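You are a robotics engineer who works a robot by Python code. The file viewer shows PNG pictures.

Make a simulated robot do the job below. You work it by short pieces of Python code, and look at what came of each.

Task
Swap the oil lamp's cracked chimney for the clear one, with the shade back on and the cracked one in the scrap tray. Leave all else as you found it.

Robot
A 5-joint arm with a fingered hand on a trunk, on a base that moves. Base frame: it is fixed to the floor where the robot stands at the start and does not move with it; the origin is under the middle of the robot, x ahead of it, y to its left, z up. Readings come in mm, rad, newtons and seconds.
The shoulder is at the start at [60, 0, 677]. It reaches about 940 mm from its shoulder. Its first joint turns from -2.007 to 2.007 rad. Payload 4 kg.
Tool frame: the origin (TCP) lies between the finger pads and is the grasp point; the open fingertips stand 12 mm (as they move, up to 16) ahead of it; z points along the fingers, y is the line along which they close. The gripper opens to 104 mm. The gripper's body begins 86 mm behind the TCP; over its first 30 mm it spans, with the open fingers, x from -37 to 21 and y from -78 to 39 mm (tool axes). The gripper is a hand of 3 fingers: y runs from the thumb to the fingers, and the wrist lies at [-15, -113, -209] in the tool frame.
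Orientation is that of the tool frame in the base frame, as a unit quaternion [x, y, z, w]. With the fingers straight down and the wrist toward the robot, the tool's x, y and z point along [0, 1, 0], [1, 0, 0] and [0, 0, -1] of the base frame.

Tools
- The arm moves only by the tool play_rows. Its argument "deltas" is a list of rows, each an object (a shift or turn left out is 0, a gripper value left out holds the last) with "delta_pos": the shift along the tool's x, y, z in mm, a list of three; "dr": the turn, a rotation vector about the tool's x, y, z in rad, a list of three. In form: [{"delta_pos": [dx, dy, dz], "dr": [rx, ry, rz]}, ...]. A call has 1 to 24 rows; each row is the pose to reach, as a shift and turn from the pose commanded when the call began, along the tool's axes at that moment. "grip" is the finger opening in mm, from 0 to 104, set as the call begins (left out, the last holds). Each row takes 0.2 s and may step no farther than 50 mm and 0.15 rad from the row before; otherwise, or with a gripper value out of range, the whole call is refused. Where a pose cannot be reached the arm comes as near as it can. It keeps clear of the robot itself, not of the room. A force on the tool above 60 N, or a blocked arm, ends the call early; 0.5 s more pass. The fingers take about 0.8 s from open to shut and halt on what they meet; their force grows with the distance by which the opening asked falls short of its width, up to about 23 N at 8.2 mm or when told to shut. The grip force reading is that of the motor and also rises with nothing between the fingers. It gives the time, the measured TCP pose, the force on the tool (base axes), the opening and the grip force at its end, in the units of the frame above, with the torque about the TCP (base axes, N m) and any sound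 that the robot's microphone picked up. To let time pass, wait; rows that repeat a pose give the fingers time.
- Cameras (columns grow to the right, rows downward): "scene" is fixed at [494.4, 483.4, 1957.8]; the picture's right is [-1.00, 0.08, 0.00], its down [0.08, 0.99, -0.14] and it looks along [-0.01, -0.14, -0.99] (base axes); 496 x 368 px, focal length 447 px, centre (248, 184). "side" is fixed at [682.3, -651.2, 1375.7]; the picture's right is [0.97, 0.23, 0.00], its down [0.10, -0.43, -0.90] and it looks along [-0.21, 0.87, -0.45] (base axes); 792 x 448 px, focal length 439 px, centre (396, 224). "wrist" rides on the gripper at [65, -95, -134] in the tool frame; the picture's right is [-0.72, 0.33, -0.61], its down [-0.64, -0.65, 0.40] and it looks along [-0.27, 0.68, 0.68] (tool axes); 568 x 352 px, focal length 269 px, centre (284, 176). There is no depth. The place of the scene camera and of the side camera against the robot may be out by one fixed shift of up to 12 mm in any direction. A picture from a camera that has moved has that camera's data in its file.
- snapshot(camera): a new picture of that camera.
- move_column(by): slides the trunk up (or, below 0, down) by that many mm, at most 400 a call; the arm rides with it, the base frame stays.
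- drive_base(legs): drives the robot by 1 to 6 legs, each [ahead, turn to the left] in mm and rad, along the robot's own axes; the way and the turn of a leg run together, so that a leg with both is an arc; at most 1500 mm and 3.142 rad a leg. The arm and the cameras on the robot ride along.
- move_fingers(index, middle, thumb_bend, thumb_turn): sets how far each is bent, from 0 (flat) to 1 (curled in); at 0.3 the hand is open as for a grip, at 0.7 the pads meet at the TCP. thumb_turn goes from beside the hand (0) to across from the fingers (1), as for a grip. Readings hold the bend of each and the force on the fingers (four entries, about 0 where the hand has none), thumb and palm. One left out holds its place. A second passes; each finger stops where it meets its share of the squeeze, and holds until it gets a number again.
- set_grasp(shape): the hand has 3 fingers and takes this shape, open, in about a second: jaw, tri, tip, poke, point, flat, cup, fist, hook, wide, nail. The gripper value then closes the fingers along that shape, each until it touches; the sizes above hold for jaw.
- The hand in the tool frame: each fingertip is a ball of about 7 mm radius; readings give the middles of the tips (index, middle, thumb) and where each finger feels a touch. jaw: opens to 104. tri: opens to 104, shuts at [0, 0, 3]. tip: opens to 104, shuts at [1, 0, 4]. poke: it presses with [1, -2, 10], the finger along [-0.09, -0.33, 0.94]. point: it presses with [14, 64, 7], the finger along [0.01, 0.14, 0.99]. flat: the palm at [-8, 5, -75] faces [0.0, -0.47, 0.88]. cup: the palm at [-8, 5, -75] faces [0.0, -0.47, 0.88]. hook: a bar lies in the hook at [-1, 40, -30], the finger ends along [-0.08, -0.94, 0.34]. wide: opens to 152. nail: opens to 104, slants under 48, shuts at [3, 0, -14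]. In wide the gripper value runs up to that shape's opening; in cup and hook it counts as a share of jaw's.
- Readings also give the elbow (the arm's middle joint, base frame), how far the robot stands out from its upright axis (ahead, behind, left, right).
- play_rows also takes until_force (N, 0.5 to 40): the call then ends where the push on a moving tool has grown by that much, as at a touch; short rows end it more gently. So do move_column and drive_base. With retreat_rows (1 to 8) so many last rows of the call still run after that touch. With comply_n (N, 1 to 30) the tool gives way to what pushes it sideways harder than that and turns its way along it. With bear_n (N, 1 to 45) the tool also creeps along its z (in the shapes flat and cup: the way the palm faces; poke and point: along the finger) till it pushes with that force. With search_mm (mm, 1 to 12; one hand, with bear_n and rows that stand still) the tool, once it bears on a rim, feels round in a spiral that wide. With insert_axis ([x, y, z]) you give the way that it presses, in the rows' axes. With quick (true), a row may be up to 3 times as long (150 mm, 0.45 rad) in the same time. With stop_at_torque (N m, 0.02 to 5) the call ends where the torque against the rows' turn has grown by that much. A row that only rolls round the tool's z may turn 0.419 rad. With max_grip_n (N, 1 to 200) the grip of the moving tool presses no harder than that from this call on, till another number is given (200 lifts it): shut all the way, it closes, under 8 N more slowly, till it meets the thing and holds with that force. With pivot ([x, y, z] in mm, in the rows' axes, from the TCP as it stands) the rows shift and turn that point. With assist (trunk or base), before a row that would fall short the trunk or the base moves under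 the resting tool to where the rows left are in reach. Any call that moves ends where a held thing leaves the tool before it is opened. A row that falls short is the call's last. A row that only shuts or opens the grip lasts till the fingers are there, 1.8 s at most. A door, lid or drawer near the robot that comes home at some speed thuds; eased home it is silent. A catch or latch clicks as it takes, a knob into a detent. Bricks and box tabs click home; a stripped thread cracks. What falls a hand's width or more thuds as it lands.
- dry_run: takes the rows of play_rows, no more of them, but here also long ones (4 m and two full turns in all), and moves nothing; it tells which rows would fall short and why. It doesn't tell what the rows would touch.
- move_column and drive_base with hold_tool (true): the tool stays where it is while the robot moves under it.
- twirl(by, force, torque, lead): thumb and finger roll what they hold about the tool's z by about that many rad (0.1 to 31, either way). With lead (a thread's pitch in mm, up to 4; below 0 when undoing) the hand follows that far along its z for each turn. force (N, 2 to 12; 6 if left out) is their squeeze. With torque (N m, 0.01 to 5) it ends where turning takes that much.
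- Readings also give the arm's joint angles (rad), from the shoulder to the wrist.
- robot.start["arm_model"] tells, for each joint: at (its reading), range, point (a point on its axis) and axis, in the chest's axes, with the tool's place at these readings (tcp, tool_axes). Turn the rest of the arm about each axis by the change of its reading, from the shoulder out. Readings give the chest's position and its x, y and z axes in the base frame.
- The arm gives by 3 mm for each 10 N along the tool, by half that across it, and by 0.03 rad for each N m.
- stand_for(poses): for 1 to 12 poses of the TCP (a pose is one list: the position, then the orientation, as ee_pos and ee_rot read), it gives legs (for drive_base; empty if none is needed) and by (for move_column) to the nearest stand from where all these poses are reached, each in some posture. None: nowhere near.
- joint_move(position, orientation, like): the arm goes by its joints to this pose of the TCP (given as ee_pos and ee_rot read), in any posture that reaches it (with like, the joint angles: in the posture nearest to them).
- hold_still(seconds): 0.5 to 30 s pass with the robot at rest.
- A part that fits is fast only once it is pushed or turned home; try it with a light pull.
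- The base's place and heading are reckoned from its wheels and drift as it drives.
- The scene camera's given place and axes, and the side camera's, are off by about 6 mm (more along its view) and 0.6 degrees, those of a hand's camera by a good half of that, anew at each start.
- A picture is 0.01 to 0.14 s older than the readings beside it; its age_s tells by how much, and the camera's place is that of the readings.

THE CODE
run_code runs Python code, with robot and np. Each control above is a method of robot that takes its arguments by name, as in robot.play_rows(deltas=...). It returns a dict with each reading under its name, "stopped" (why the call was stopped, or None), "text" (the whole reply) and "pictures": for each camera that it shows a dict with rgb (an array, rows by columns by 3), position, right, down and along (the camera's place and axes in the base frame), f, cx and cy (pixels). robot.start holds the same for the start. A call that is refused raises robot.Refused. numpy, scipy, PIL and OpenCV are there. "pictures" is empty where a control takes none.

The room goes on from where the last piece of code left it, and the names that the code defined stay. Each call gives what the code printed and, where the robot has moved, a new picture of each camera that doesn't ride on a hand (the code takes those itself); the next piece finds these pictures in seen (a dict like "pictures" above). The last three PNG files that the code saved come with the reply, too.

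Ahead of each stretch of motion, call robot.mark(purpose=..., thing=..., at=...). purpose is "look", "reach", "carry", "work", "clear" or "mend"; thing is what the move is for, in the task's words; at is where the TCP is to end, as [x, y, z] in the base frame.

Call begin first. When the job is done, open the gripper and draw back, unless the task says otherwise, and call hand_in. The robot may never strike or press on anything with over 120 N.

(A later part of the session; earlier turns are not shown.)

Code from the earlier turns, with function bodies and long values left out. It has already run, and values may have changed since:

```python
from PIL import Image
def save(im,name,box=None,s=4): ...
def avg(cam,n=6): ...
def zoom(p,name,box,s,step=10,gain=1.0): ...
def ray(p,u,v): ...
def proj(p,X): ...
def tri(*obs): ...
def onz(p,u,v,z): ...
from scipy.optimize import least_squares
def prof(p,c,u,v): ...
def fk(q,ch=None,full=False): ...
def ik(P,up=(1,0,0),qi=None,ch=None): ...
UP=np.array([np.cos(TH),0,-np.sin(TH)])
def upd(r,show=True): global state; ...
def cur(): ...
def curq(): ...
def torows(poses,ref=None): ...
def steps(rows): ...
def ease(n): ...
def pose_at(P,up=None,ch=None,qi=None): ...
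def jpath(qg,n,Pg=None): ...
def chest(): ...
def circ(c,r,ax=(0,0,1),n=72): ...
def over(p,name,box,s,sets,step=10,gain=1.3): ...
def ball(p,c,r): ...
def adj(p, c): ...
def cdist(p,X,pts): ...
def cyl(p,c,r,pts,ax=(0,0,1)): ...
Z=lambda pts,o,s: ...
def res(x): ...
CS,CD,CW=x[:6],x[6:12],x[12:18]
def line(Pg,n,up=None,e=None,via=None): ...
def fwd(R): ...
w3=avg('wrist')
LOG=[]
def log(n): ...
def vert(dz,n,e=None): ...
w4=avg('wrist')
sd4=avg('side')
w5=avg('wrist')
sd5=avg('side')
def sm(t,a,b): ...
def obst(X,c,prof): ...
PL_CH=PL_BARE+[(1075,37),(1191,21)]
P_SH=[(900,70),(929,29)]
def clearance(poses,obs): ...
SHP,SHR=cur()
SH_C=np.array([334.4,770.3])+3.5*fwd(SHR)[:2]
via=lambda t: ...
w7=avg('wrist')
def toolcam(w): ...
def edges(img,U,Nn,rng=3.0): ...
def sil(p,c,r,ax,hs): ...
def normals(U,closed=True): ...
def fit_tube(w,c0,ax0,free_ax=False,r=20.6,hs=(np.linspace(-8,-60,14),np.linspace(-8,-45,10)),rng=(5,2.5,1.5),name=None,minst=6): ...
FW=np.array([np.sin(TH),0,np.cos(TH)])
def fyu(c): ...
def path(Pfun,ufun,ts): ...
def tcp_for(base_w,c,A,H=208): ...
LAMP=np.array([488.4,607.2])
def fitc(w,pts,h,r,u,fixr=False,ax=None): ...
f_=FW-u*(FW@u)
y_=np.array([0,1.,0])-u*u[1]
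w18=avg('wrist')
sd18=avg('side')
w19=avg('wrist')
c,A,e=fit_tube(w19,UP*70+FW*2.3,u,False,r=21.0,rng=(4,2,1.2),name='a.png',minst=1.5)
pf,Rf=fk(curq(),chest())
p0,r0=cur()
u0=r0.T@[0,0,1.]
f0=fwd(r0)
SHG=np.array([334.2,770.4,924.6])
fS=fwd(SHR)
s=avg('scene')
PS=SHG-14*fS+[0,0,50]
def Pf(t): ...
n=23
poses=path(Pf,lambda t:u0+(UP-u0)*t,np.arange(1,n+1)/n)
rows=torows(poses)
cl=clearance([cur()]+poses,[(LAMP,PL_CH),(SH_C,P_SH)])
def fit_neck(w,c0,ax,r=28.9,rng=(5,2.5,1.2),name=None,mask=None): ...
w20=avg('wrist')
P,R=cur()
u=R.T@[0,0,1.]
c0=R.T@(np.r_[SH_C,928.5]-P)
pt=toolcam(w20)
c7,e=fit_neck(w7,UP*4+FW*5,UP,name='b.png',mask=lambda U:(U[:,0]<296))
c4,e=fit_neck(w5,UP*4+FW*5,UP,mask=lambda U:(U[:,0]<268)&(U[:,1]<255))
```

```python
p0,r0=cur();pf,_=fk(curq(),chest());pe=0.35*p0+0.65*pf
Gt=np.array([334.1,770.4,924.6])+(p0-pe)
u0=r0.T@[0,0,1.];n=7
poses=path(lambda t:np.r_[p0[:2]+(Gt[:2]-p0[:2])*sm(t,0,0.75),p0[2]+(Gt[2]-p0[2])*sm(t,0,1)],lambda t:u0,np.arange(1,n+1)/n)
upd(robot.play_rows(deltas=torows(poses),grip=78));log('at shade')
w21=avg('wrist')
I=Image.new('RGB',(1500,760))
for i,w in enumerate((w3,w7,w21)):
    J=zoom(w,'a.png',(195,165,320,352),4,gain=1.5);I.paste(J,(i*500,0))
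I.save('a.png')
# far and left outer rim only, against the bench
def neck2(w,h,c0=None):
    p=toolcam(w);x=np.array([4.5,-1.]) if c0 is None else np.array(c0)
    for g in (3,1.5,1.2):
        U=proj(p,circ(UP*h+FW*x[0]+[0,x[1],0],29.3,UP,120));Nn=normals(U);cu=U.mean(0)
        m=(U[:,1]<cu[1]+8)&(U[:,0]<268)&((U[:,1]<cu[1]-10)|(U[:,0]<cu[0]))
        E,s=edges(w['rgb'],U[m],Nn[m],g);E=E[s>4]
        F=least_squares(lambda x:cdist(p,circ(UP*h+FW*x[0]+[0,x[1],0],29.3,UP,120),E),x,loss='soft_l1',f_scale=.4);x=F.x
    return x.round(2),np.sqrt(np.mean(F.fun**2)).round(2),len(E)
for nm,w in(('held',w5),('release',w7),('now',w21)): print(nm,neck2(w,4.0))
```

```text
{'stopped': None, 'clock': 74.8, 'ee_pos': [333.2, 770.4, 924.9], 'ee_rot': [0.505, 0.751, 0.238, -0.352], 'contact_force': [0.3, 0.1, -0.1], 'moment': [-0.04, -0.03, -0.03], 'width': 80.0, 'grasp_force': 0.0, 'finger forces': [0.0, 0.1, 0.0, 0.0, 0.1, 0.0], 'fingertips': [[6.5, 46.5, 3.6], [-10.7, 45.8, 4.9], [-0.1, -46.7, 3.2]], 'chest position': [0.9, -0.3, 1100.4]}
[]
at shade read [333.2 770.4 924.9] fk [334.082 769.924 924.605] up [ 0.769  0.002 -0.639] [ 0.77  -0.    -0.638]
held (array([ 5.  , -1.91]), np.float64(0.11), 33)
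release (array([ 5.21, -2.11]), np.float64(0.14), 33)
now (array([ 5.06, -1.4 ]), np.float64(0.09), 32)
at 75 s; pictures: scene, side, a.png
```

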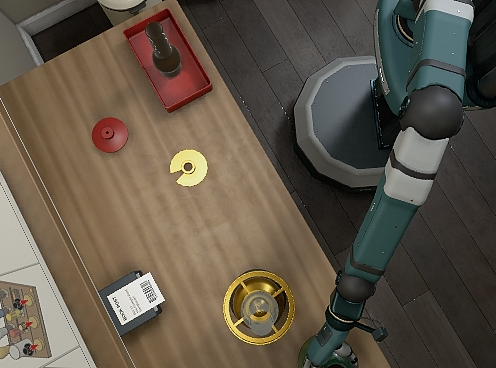

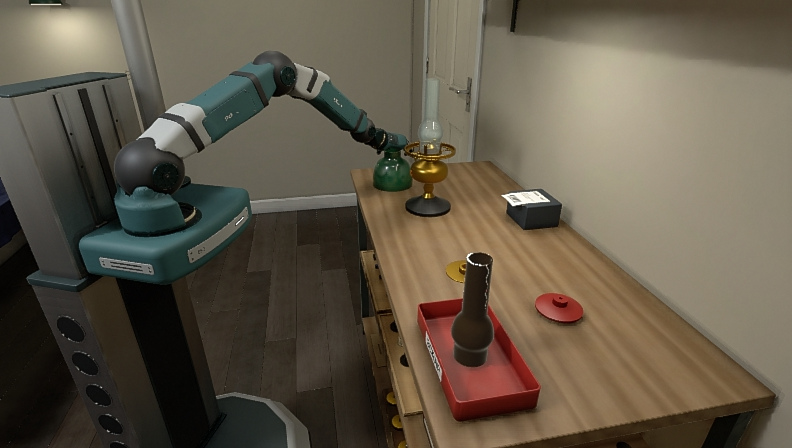

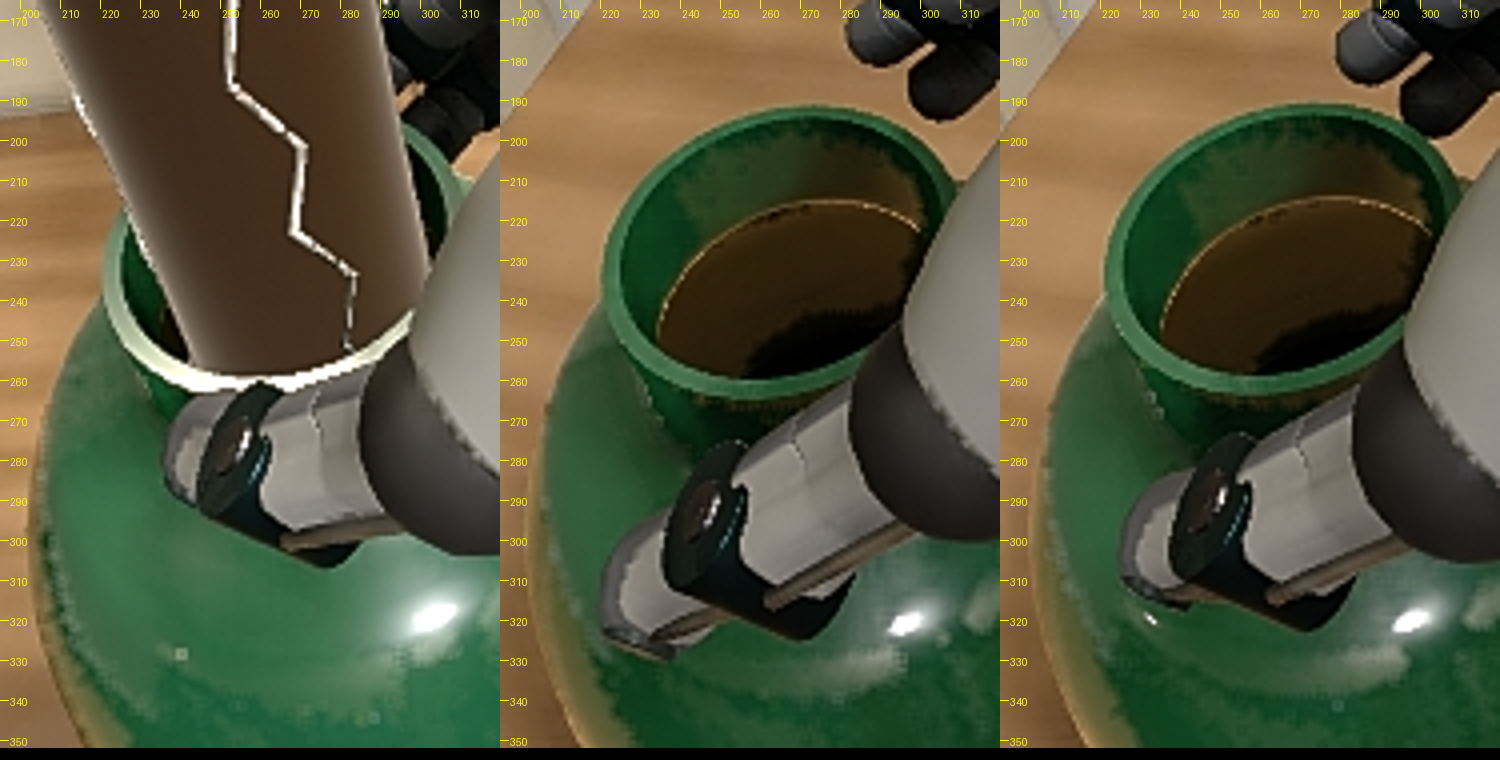

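```python
upd(robot.play_rows(deltas=[{'delta_pos':[0,0,0]}]*10,grip=44,max_grip_n=13));log('shade grasp 2')
w22=avg('wrist');print(neck2(w22,4.0));zoom(w22,'a.png',(170,130,400,352),4,gain=1.5)
p0,r0=cur();pf,_=fk(curq(),chest());pe=0.35*p0+0.65*pf;u0=r0.T@[0,0,1.]
Pg=np.array([489.5,602.3,1338.])+(p0-pe)
n=24
poses=path(lambda t:np.r_[p0[:2]+(Pg[:2]-p0[:2])*sm(t,0.43,1),p0[2]+(Pg[2]-p0[2])*sm(t,0,0.72)],lambda t:u0,np.arange(1,n+1)/n);rows=torows(poses);print(steps(rows))
print(np.array([[np.linalg.norm(p[:2]-LAMP),p[2]-126] for p,R in poses]).T.round(0));print(clearance(poses,[(LAMP,PL_CH)]))
print(robot.dry_run(deltas=rows)['text'])
```

```text
{'stopped': None, 'clock': 77.8, 'ee_pos': [335.2, 770.1, 923.0], 'ee_rot': [0.505, 0.751, 0.238, -0.352], 'contact_force': [1.3, -1.3, -1.0], 'moment': [-0.02, -0.01, -0.03], 'width': 49.9, 'grasp_force': 13.4, 'finger forces': [7.7, 4.9, 0.0, 0.0, 11.7, 0.0], 'fingertips': [[6.3, 33.7, 3.9], [-10.7, 31.8, 4.3], [-0.3, -34.5, 2.5]], 'chest position': [1.1, -0.2, 1100.4]}
['mean force: [1.02, 0.24, 0.0]', 'touch: [[5.8, 29.1, 4.4], [-9.8, 27.3, 6.3], [1.3, -28.7, 4.2]]']
shade grasp 2 read [335.2 770.1 923. ] fk [333.763 769.138 923.78 ] up [ 0.769  0.002 -0.639] [ 0.769 -0.    -0.639]
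(array([ 3.69, -1.33]), np.float64(0.49), 27)
(np.float64(37.6), np.float64(0.033))
[[ 224.  224.  224.  224.  224.  224.  224.  224.  224.  224.  222.  215.  203.  185.  164.  140.  114.   88.   63.   40.   22.    7.    2.    5.]
 [ 800.  811.  827.  849.  877.  909.  943.  980. 1018. 1055. 1090. 1123. 1152. 1176. 1194. 1206. 1211. 1211. 1211. 1211. 1211. 1211. 1211. 1211.]]
[[ 32.  32.  34.  43.  60.  74.  87.  88.  89.  99. 116. 133. 144. 150. 153. 151. 146. 136. 130. 128. 128. 129. 130. 130.]]
every row is in reach
fingertips at the last pose, as now bent (base frame): [[522.0, 615.0, 1340.0], [521.0, 604.0, 1327.0], [456.0, 603.0, 1336.0]]
at 78 s; pictures: scene, side, a.png
```

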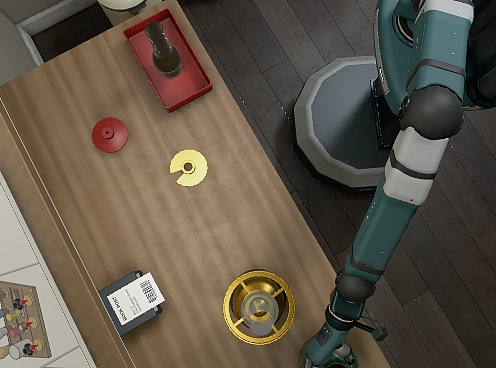

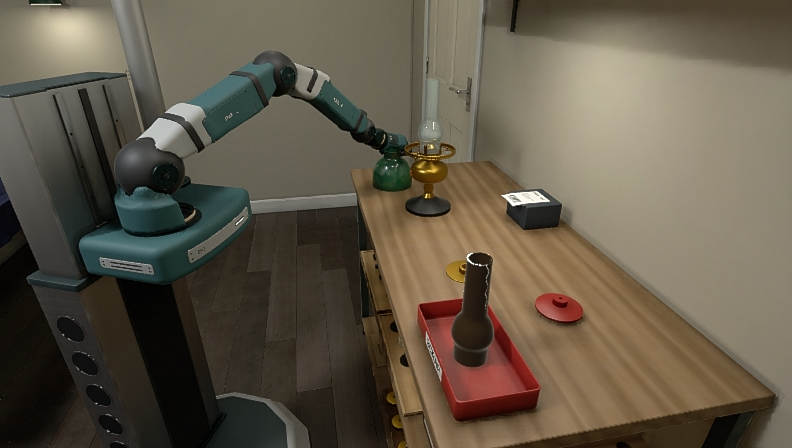

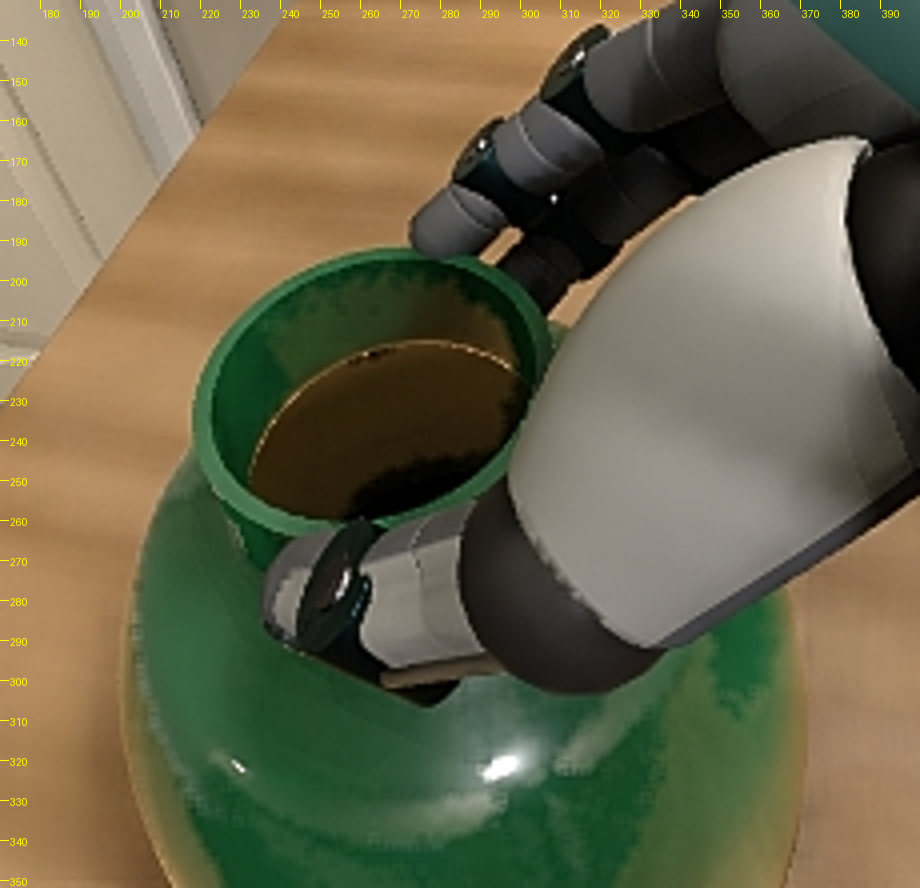

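```python
robot.mark(purpose='carry',thing='shade',at=[489.5,602.3,1108])
upd(robot.play_rows(deltas=rows));log('shade over')
w23=avg('wrist');sd23=avg('side');sc23=avg('scene');print(neck2(w23,4.0,[6,-2.5]))
I=Image.new('RGB',(1600,900))
for i,w in enumerate((w5,w23)):
    J=zoom(w,'a.png',(190,150,385,352),4,gain=1.5);I.paste(J,(i*800,0))
I.save('a.png')
I=Image.new('RGB',(1400,1100))
for i,w in enumerate((sd5,sd23)):
    J=zoom(w,'b.png',(398,0,468,110),10,gain=1.3);I.paste(J,(i*700,0))
I.save('b.png')
zoom(sc23,'c.png',(205,270,320,368),9,gain=1.2)
```

```text
{'stopped': None, 'clock': 83.1, 'ee_pos': [489.7, 604.5, 1338.8], 'ee_rot': [0.605, 0.674, 0.284, -0.314], 'contact_force': [0.8, 0.4, -3.1], 'moment': [-0.02, 0.0, 0.0], 'width': 49.6, 'grasp_force': 12.7, 'finger forces': [6.7, 5.1, 0.0, 0.0, 11.6, 0.1], 'fingertips': [[4.0, 31.6, 4.2], [-10.7, 31.8, 4.3], [-0.9, -35.2, 3.1]], 'chest position': [1.1, -0.1, 1100.4]}
['touch: [[5.8, 28.1, 4.3], [-9.6, 26.0, 4.3], [0.2, -29.9, 3.9]]']
shade over read [ 489.7  604.5 1338.8] fk [ 489.218  603.54  1340.377] up [ 0.767  0.003 -0.641] [ 0.768  0.003 -0.641]
(array([ 6.26, -3.61]), np.float64(0.12), 34)
at 83 s; pictures: scene, side, a.png, b.png, c.png
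```

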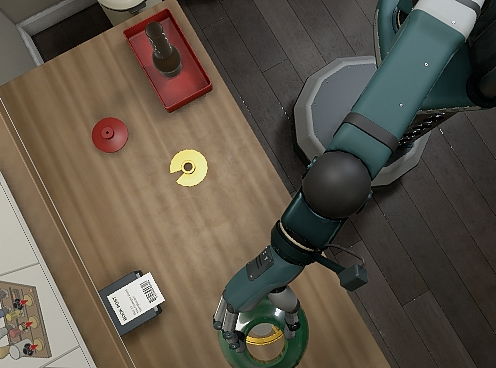

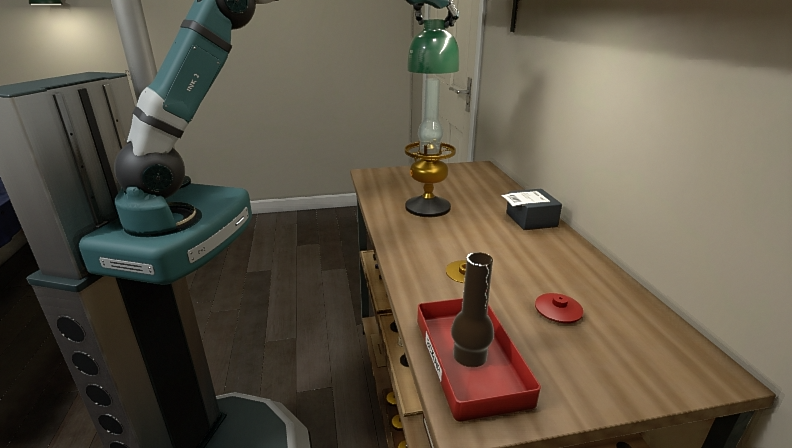

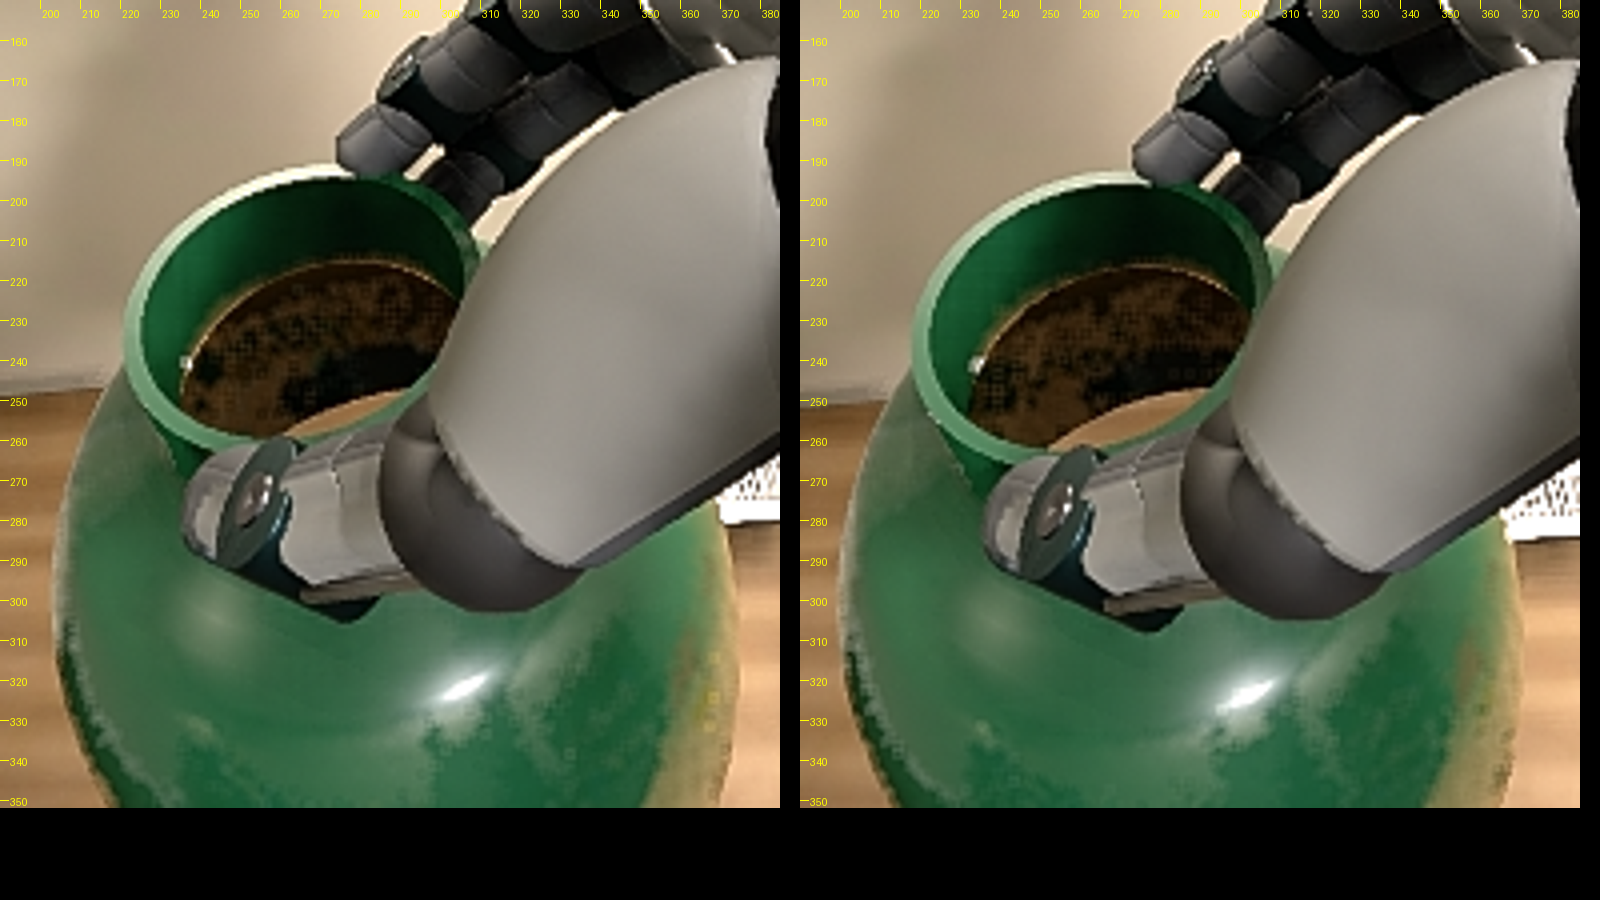

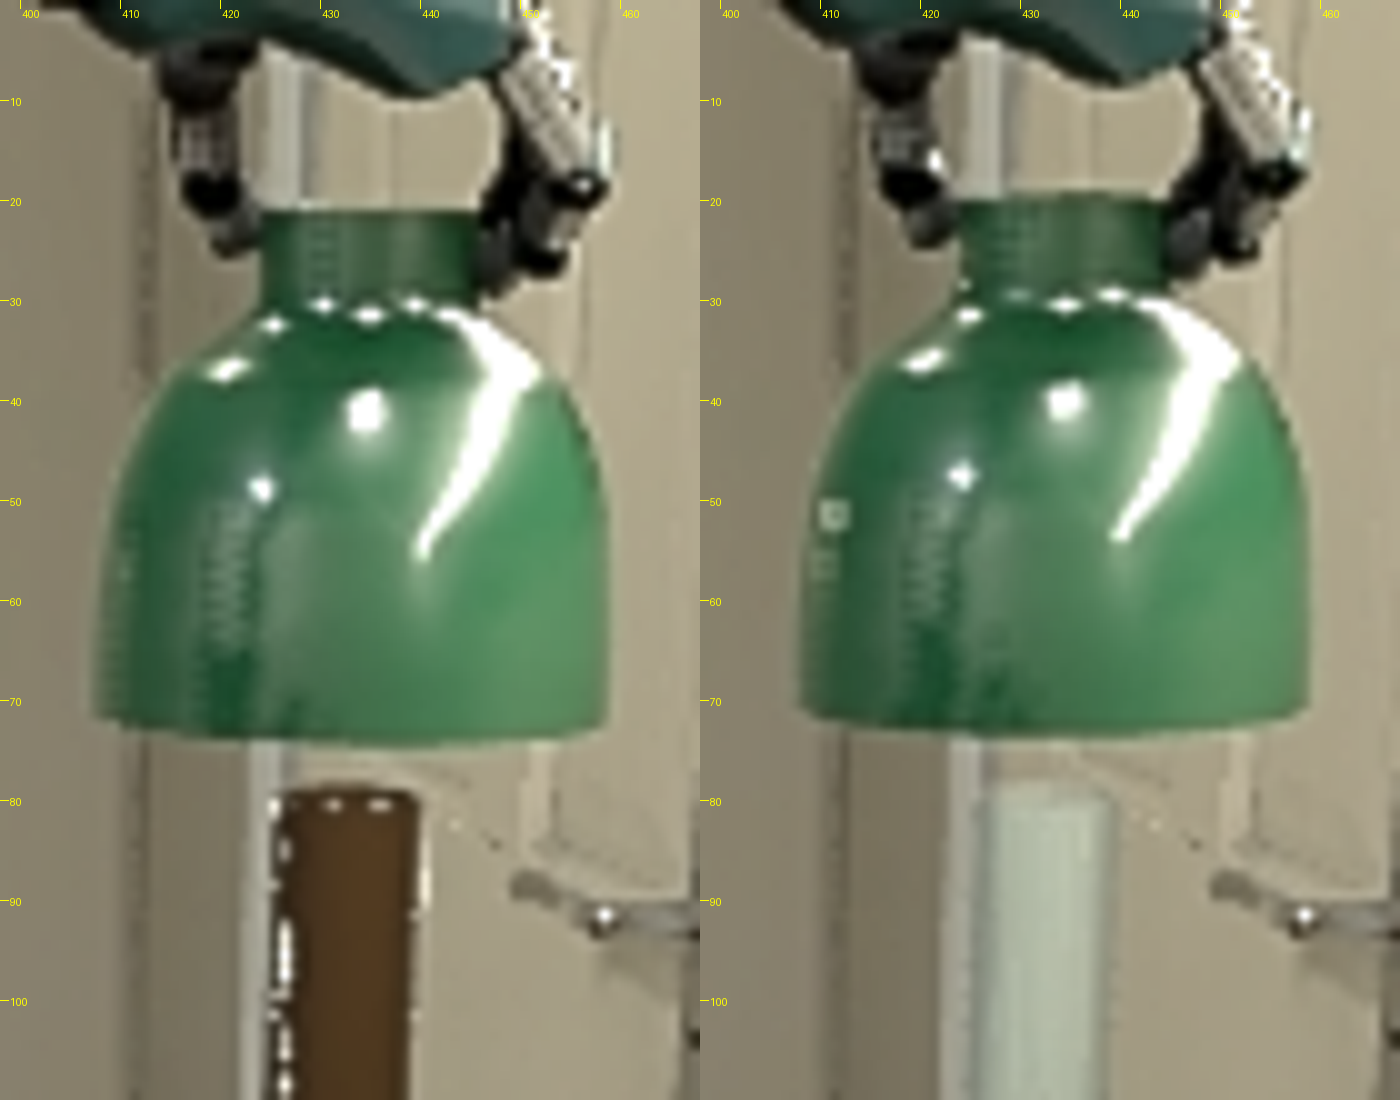

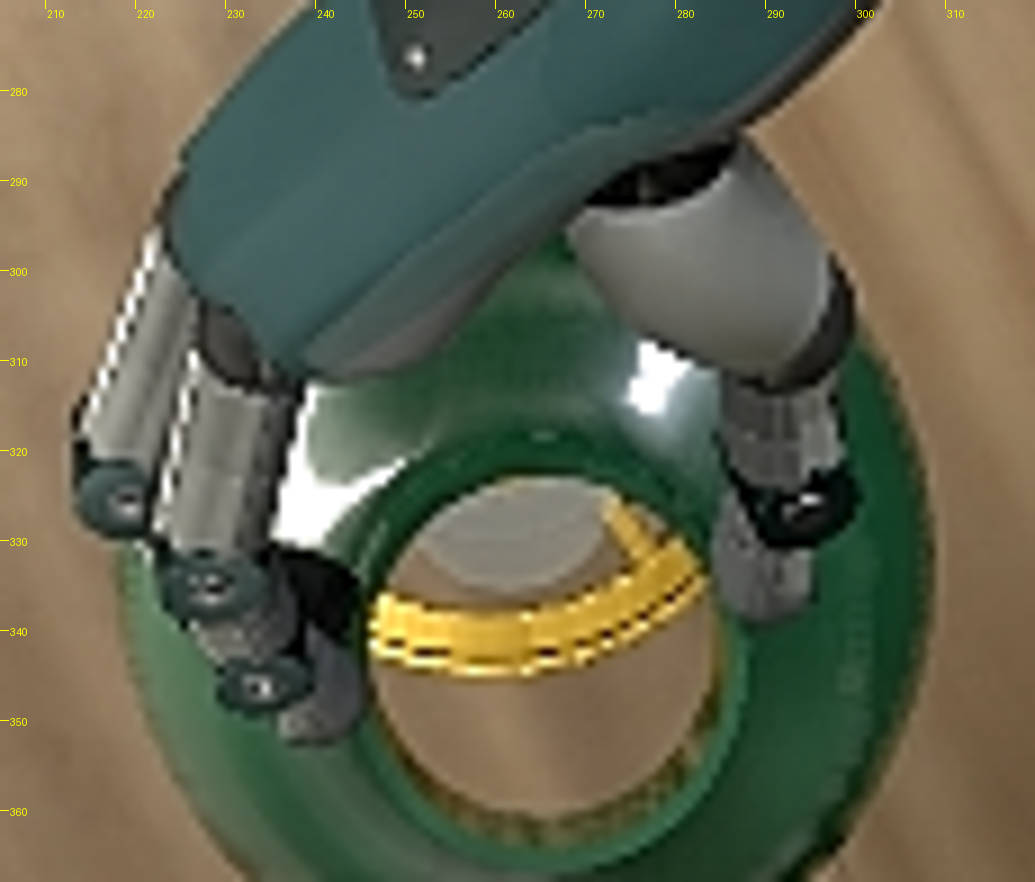

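```python
# shade as a solid of revolution: fit profile on the seated pictures, then the pose on later ones
def prof_r(h,pr):
    # h: depth below neck top
    return np.interp(h,HH,pr)
HH=np.array([24,28,33,40,48,56,66,78,92,110,130.])
def hull(p,c,A,pr,lo=24):
    hs=np.r_[np.linspace(lo,130,40)]
    X=np.vstack([circ(c-A*h,prof_r(h,pr),A,90) for h in hs]);U=proj(p,X)
    from scipy.spatial import ConvexHull
    return U[ConvexHull(U).vertices]
def resample(U,step):
    U=np.vstack([U,U[:1]]);s=np.r_[0,np.cumsum(np.linalg.norm(np.diff(U,axis=0),axis=1))];t=np.arange(0,s[-1],step)
    return np.c_[np.interp(t,s,U[:,0]),np.interp(t,s,U[:,1])]
PR=np.array([29.3,36,44,51,57,61,64.5,67,68.6,69.4,69.6])
def getE(p,c,A,mask,g,minst=5):
    U=resample(hull(p,c,A,PR),2.0);Nn=normals(U);m=mask(U);E,s=edges(p['rgb'],U[m],Nn[m],g);return E[s>minst]
def fit_shade(views,c0,A0,rngs=(2.5,1.5,1.2),zfix=None):
    x=np.r_[c0,A0[:2]/A0[2]]
    un=lambda x:(x[:3],np.r_[x[3:5],1]/np.linalg.norm(np.r_[x[3:5],1]))
    for g in rngs:
        c,A=un(x);Es=[getE(p,c,A,m,g) for p,m,_,_ in views];Ns=[]
        for p,m,nm,rn in views:
            if nm is None: Ns.append(None);continue
            U=proj(p,circ(c,rn,A,60));k=nm(U);E,s=edges(p['rgb'],U[k],normals(U)[k],min(g,1.5));Ns.append(E[s>4])
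        def f(x):
            c,A=un(x);r=[]
            for (p,m,nm,rn),E,N_ in zip(views,Es,Ns):
                r.append(cdist(p,hull(p,c,A,PR),E))
                if N_ is not None and len(N_): r.append(cdist(p,circ(c,rn,A,90),N_))
            return np.concatenate(r)
        F=least_squares(f,x,loss='soft_l1',f_scale=.4,x_scale=[1,1,1,.01,.01],diff_step=None);x=F.x
    c,A=un(x);return c,A,np.sqrt(np.mean(F.fun**2)).round(2)
def wcam(w,l):
    P=0.35*l[1]+0.65*l[3];R=l[4];t=toolcam(w);q=dict(t);q['position']=P+R@t['position']
    for k in('right','down','along'): q[k]=R@t[k]
    return q
L_={l[0]:l for l in LOG}
mw=lambda U:((U[:,0]<225)&(U[:,1]>250)&(U[:,1]<350))|((U[:,0]>355)&(U[:,1]>290)&(U[:,1]<350))
nw=lambda U:(U[:,0]<266)&(U[:,1]<240)&((U[:,1]<215)|(U[:,0]<240))
out={}
for nm,w,s,ln in(('first',w5,sd5,'shade top'),('now',w23,sd23,'shade over')):
    b=adj(s,CD);wc_=wcam(w,L_[ln]);c0=np.array([487,607,L_[ln][3][2]+4]);v0=proj(b,c0)[1]
    c,A,e=fit_shade([(b,lambda U:U[:,1]>v0+14,None,0),(wc_,mw,nw,29.3)],c0,np.array([0,0,1.]))
    out[nm]=(c,A);print(nm,'neck',c,'axis',A,'rim',c-130*A,e)
over(b,'b.png',(398,0,468,110),10,[circ(c,29.3,A),circ(c-130*A,69.6,A)])
a=adj(sc23,CS);over(a,'c.png',(205,270,320,368),9,[circ(c,29.3,A),circ(c-130*A,69.6,A)])
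over(wc_,'a.png',(190,150,385,352),5,[circ(c,29.3,A),circ(c-130*A,69.6,A),circ(c-130*A,66.6,A)])
```

```text
Traceback (most recent call last):
  File "code43", line 32, in fit_shade
    F=least_squares(f,x,loss='soft_l1',f_scale=.4,x_scale=[1,1,1,.01,.01],diff_step=None);x=F.x
  File "code43", line 29, in f
    r.append(cdist(p,hull(p,c,A,PR),E))
             ~~~~~^^^^^^^^^^^^^^^^^^^^
  File "code9", line 8, in cdist
    U=proj(p,X);A=U;Bv=np.roll(U,-1,0)-U;out=[]
  File "code3", line 7, in proj
    X=np.asarray(X,float)-np.array(p['position']); z=X@np.array(p['along'])
      ~~~~~~~~~~~~~~~~~~~^~~~~~~~~~~~~~~~~~~~~~~~
ValueError: operands could not be broadcast together with shapes (128,2) (3,)
at 83 s; pictures: none, as the robot has not moved
```

```python
def pdist(U,pts):
    Bv=np.roll(U,-1,0)-U;D=pts[:,None]-U[None];t=np.clip((D*Bv).sum(2)/(Bv*Bv).sum(1),0,1);D=D-t[...,None]*Bv;i=np.argmin((D*D).sum(2),1);d=D[np.arange(len(pts)),i];b=Bv[i]
    return (b[:,0]*d[:,1]-b[:,1]*d[:,0])/np.linalg.norm(b,axis=1)
_cd=cdist
def cdist(p,X,pts):
    X=np.asarray(X);return pdist(X if X.shape[1]==2 else proj(p,X),np.asarray(pts))
out={}
for nm,w,s,ln in(('+22',w4,sd4,'shade +22'),('first',w5,sd5,'shade top'),('now',w23,sd23,'shade over')):
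    b=adj(s,CD);wc_=wcam(w,L_[ln]);c0=np.array([487,607,L_[ln][3][2]+4]);v0=proj(b,c0)[1]
    c,A,e=fit_shade([(b,lambda U:(U[:,1]>v0+14)&((U[:,1]<v0+42)|(nm!='+22')),None,0),(wc_,mw,None if nm=='+22' else nw,29.3)],c0,np.array([0,0,1.]))
    out[nm]=(c,A);print(nm,'neck',c,'axis',A,'rim',c-130*A,e)
over(b,'b.png',(398,0,468,110),10,[circ(c,29.3,A),circ(c-130*A,69.6,A)])
a=adj(sc23,CS);over(a,'c.png',(205,270,320,368),9,[circ(c,29.3,A),circ(c-130*A,69.6,A)])
over(wc_,'a.png',(190,150,385,352),5,[circ(c,29.3,A),circ(c-130*A,69.6,A),circ(c-130*A,66.6,A)])
```

```text
+22 neck [ 478.027  606.963 1133.813] axis [-0.114  0.013  0.993] rim [ 492.839  605.239 1004.671] 0.46
first neck [ 488.347  620.215 1333.711] axis [-0.014  0.113  0.994] rim [ 490.157  605.56  1204.552] 0.5
now neck [ 485.979  606.251 1344.648] axis [-0.03  -0.039  0.999] rim [ 489.839  611.282 1214.803] 0.5
at 83 s; pictures: b.png, c.png, a.png
```

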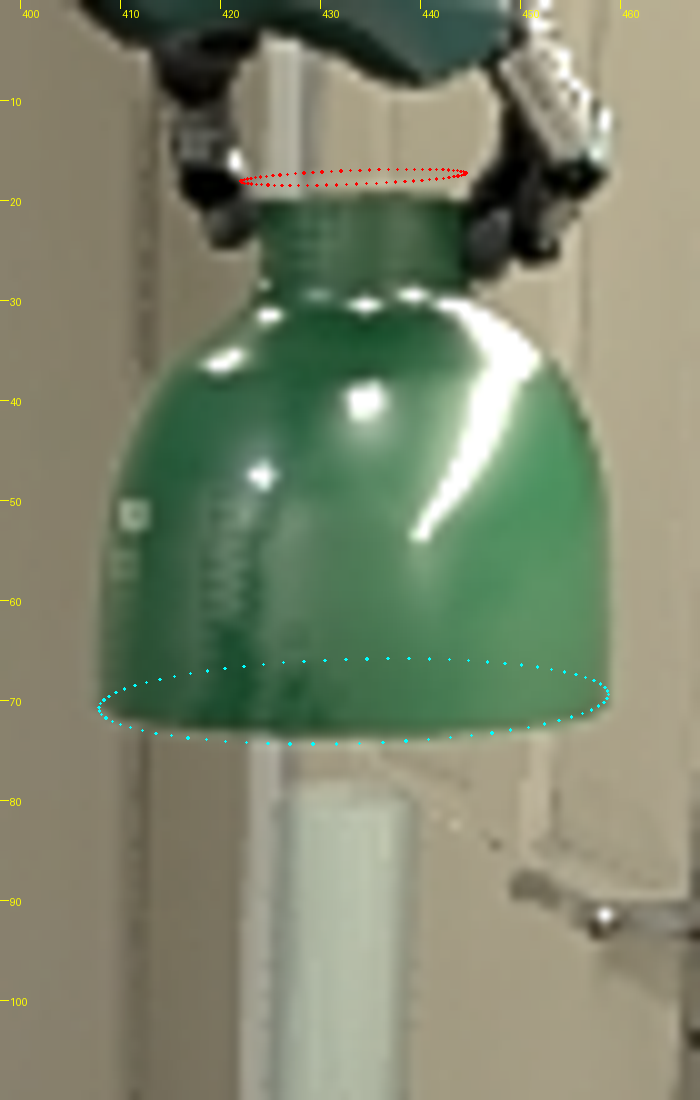

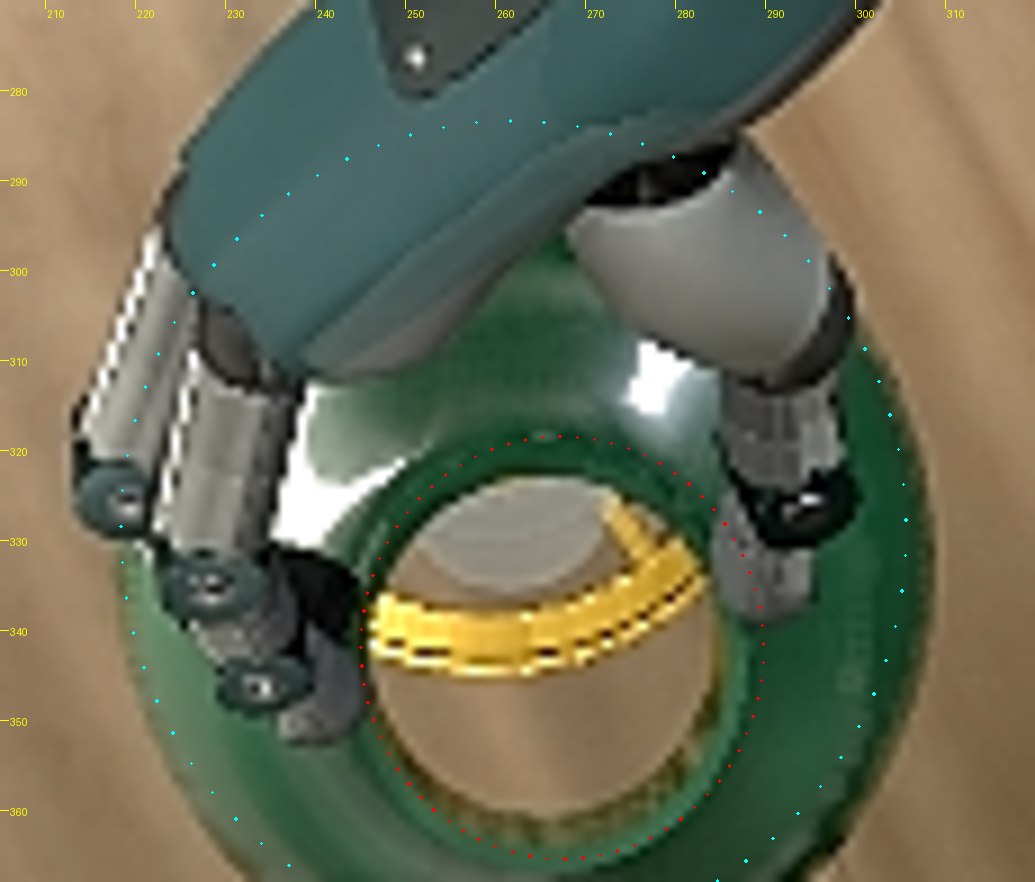

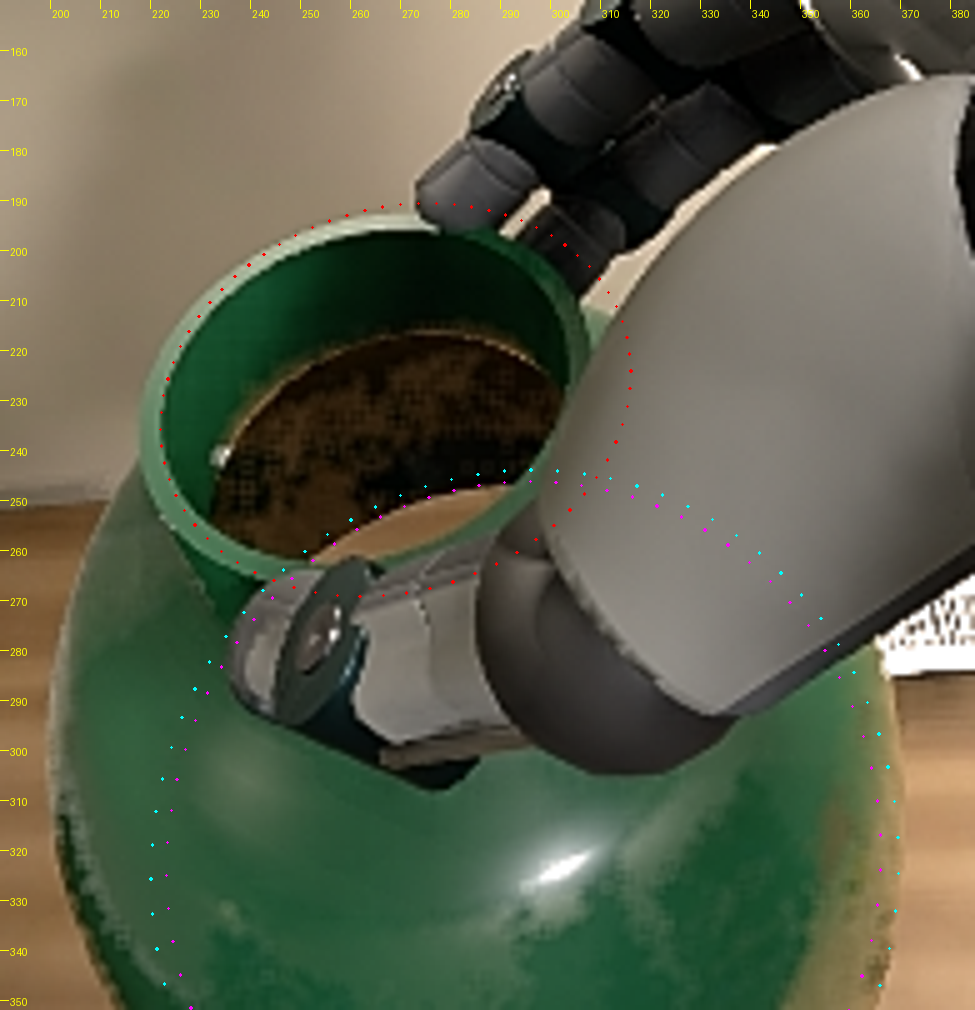

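```python
p0,r0=cur();u0=r0.T@[0,0,1.];u1=u0+np.array([0,-0.012,0]);n=9
D=np.array([1.5,-3.0,0]);dz=-118
poses=path(lambda t:p0+D*sm(t,0,0.6)+[0,0,dz*sm(t,0,1)],lambda t:u0+(u1-u0)*sm(t,0,0.6),np.arange(1,n+1)/n)
# sign check: the rim should move toward -y of the tool
print(((poses[-1][1]@(-130*u0))-(r0@(-130*u0))))
upd(robot.play_rows(deltas=torows(poses)));log('shade 1221')
w24=avg('wrist');sd24=avg('side');sc24=avg('scene');print(neck2(w24,4.0,[6,-3]))
zoom(w24,'a.png',(190,150,385,352),5,gain=1.6)
zoom(sd24,'b.png',(398,50,468,170),9,gain=1.3)
zoom(sc24,'c.png',(210,270,310,368),11,gain=1.3)
```

```text
[-1.553 -0.151  0.009]
{'stopped': None, 'clock': 85.7, 'ee_pos': [491.3, 601.0, 1220.4], 'ee_rot': [0.611, 0.67, 0.279, -0.317], 'contact_force': [-0.3, 0.0, -3.3], 'moment': [-0.02, -0.02, 0.03], 'width': 49.8, 'grasp_force': 12.8, 'finger forces': [6.8, 5.2, 0.0, 0.0, 11.8, 0.0], 'fingertips': [[4.0, 31.6, 4.2], [-10.7, 31.8, 4.3], [-0.9, -35.2, 3.1]], 'chest position': [1.1, -0.1, 1100.4]}
['touch: [[5.4, 28.1, 4.6], [-9.0, 25.8, 6.7], [-0.7, -29.6, 4.1]]']
shade 1221 read [ 491.3  601.  1220.4] fk [ 490.34   600.242 1221.009] up [ 0.765 -0.014 -0.644] [ 0.765 -0.012 -0.644]
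(array([ 6.34, -3.86]), np.float64(0.11), 32)
at 86 s; pictures: scene, side, a.png, b.png, c.png
```

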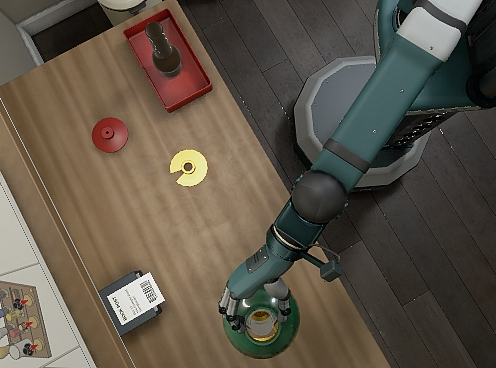

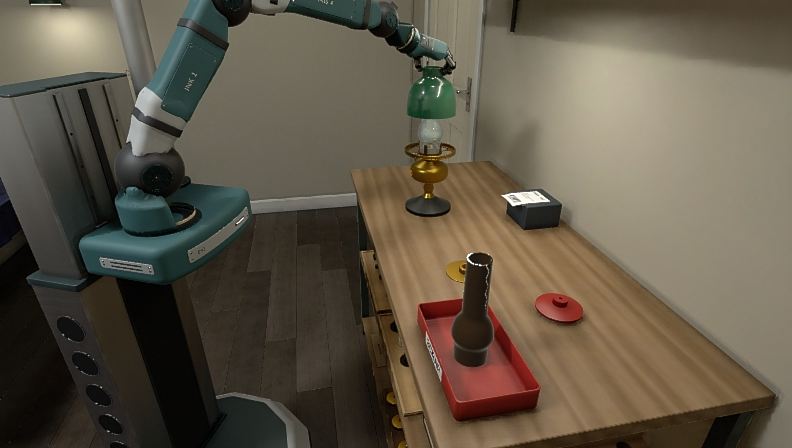

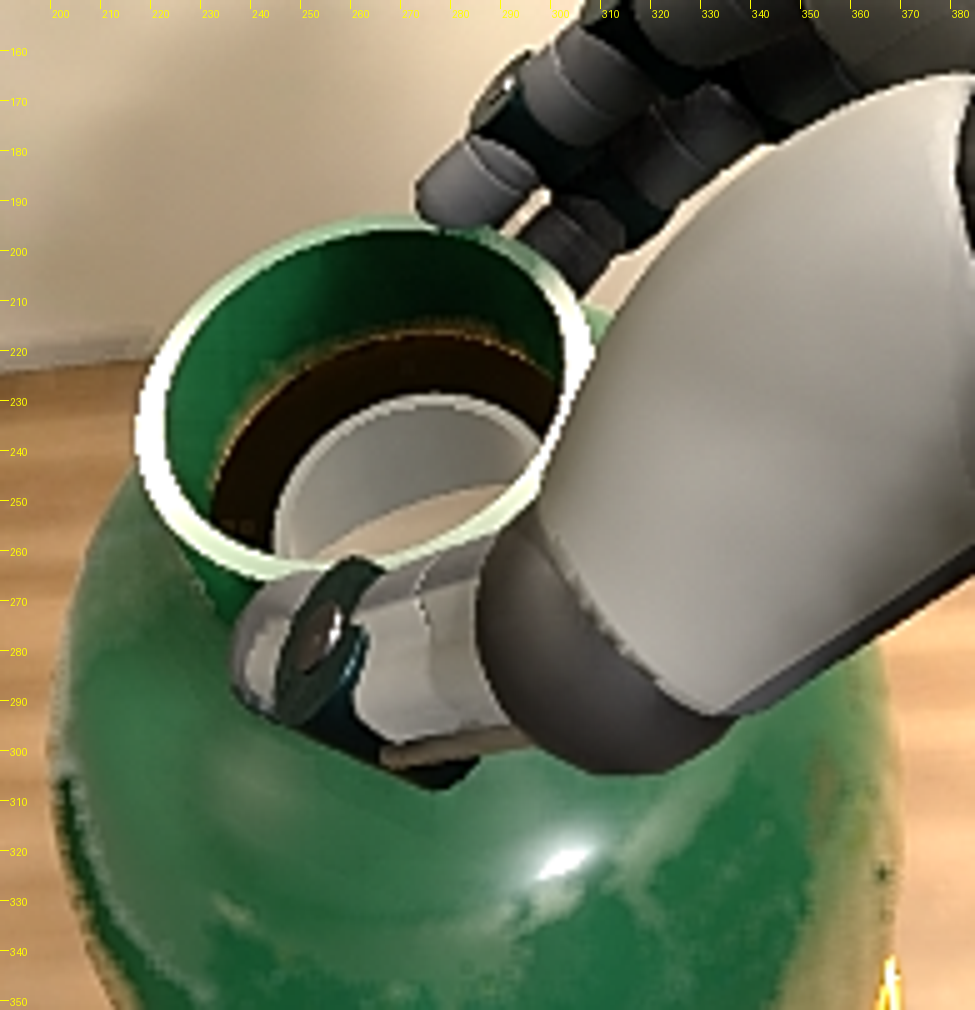

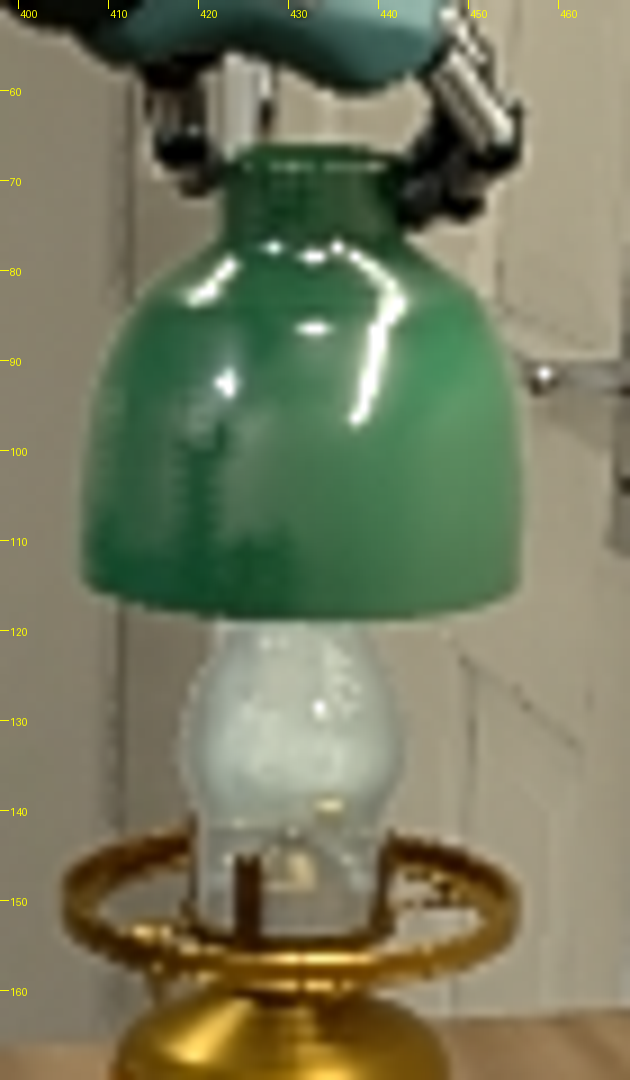

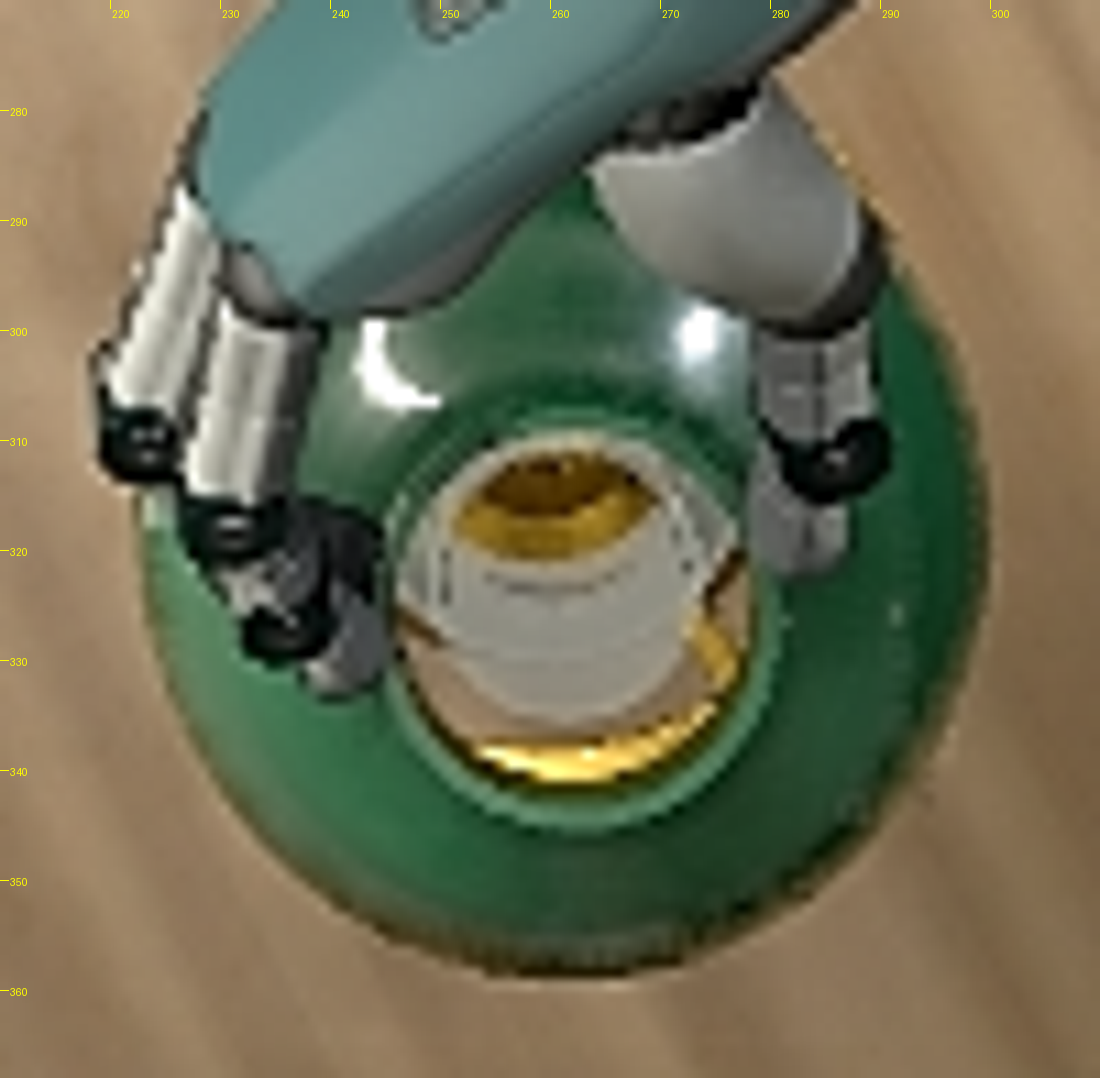

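```python
a=adj(sc24,CS);b=adj(sd24,CD)
print('neck now',onz(a,262.5,326.3,1225),'dome now',onz(a,261.35,320.5,1128),'chimney',onz(a,261.7,323.2,1190))
print('ref old top',onz(a,261.3,322.2,1190),'neck',onz(a,260.3,314.6,1112),'ring',onz(a,258.7,307.6,992))
def lat(u,v):
    o,d=ray(b,u,v);t=((LAMP-o[:2])@d[:2])/(d[:2]@d[:2]);X=o+t*d;return (X[:2]-LAMP).round(1),X[2].round(0)
print('side neck',lat(432.8,70),'rim',lat(431.2,113),'ring',lat(430.3,150.5),'old top',lat(432.6,80),'neck0',lat(431.5,110))
pt=toolcam(w24);P,R=cur();u=R.T@[0,0,1.]
E=Z([(272,525),(285,475),(330,427),(380,402),(435,393),(490,405),(535,437),(280,560)],(190,150),5)
print('chimney in hand',fitc(w24,E,1190-1220.8,20.8,u,True),'neck',neck2(w24,4.0,[6,-3]))
```

```text
neck now [ 489.189  606.763 1225.   ] dome now [ 489.052  613.254 1128.   ] chimney [ 489.602  607.731 1190.   ]
ref old top [ 490.123  606.086 1190.   ] neck [ 489.871  605.264 1112.   ] ring [490.673 608.456 992.   ]
side neck (array([0.8, 0.1]), np.float64(1215.0)) rim (array([0.6, 0.1]), np.float64(1098.0)) ring (array([1.8, 0.3]), np.float64(988.0)) old top (array([1.3, 0.2]), np.float64(1189.0)) neck0 (array([1.2, 0.2]), np.float64(1107.0))
chimney in hand (array([ 8.24, -0.53, 20.8 ]), np.float64(0.44)) neck (array([ 6.34, -3.86]), np.float64(0.11), 32)
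at 86 s; pictures: none, as the robot has not moved
```

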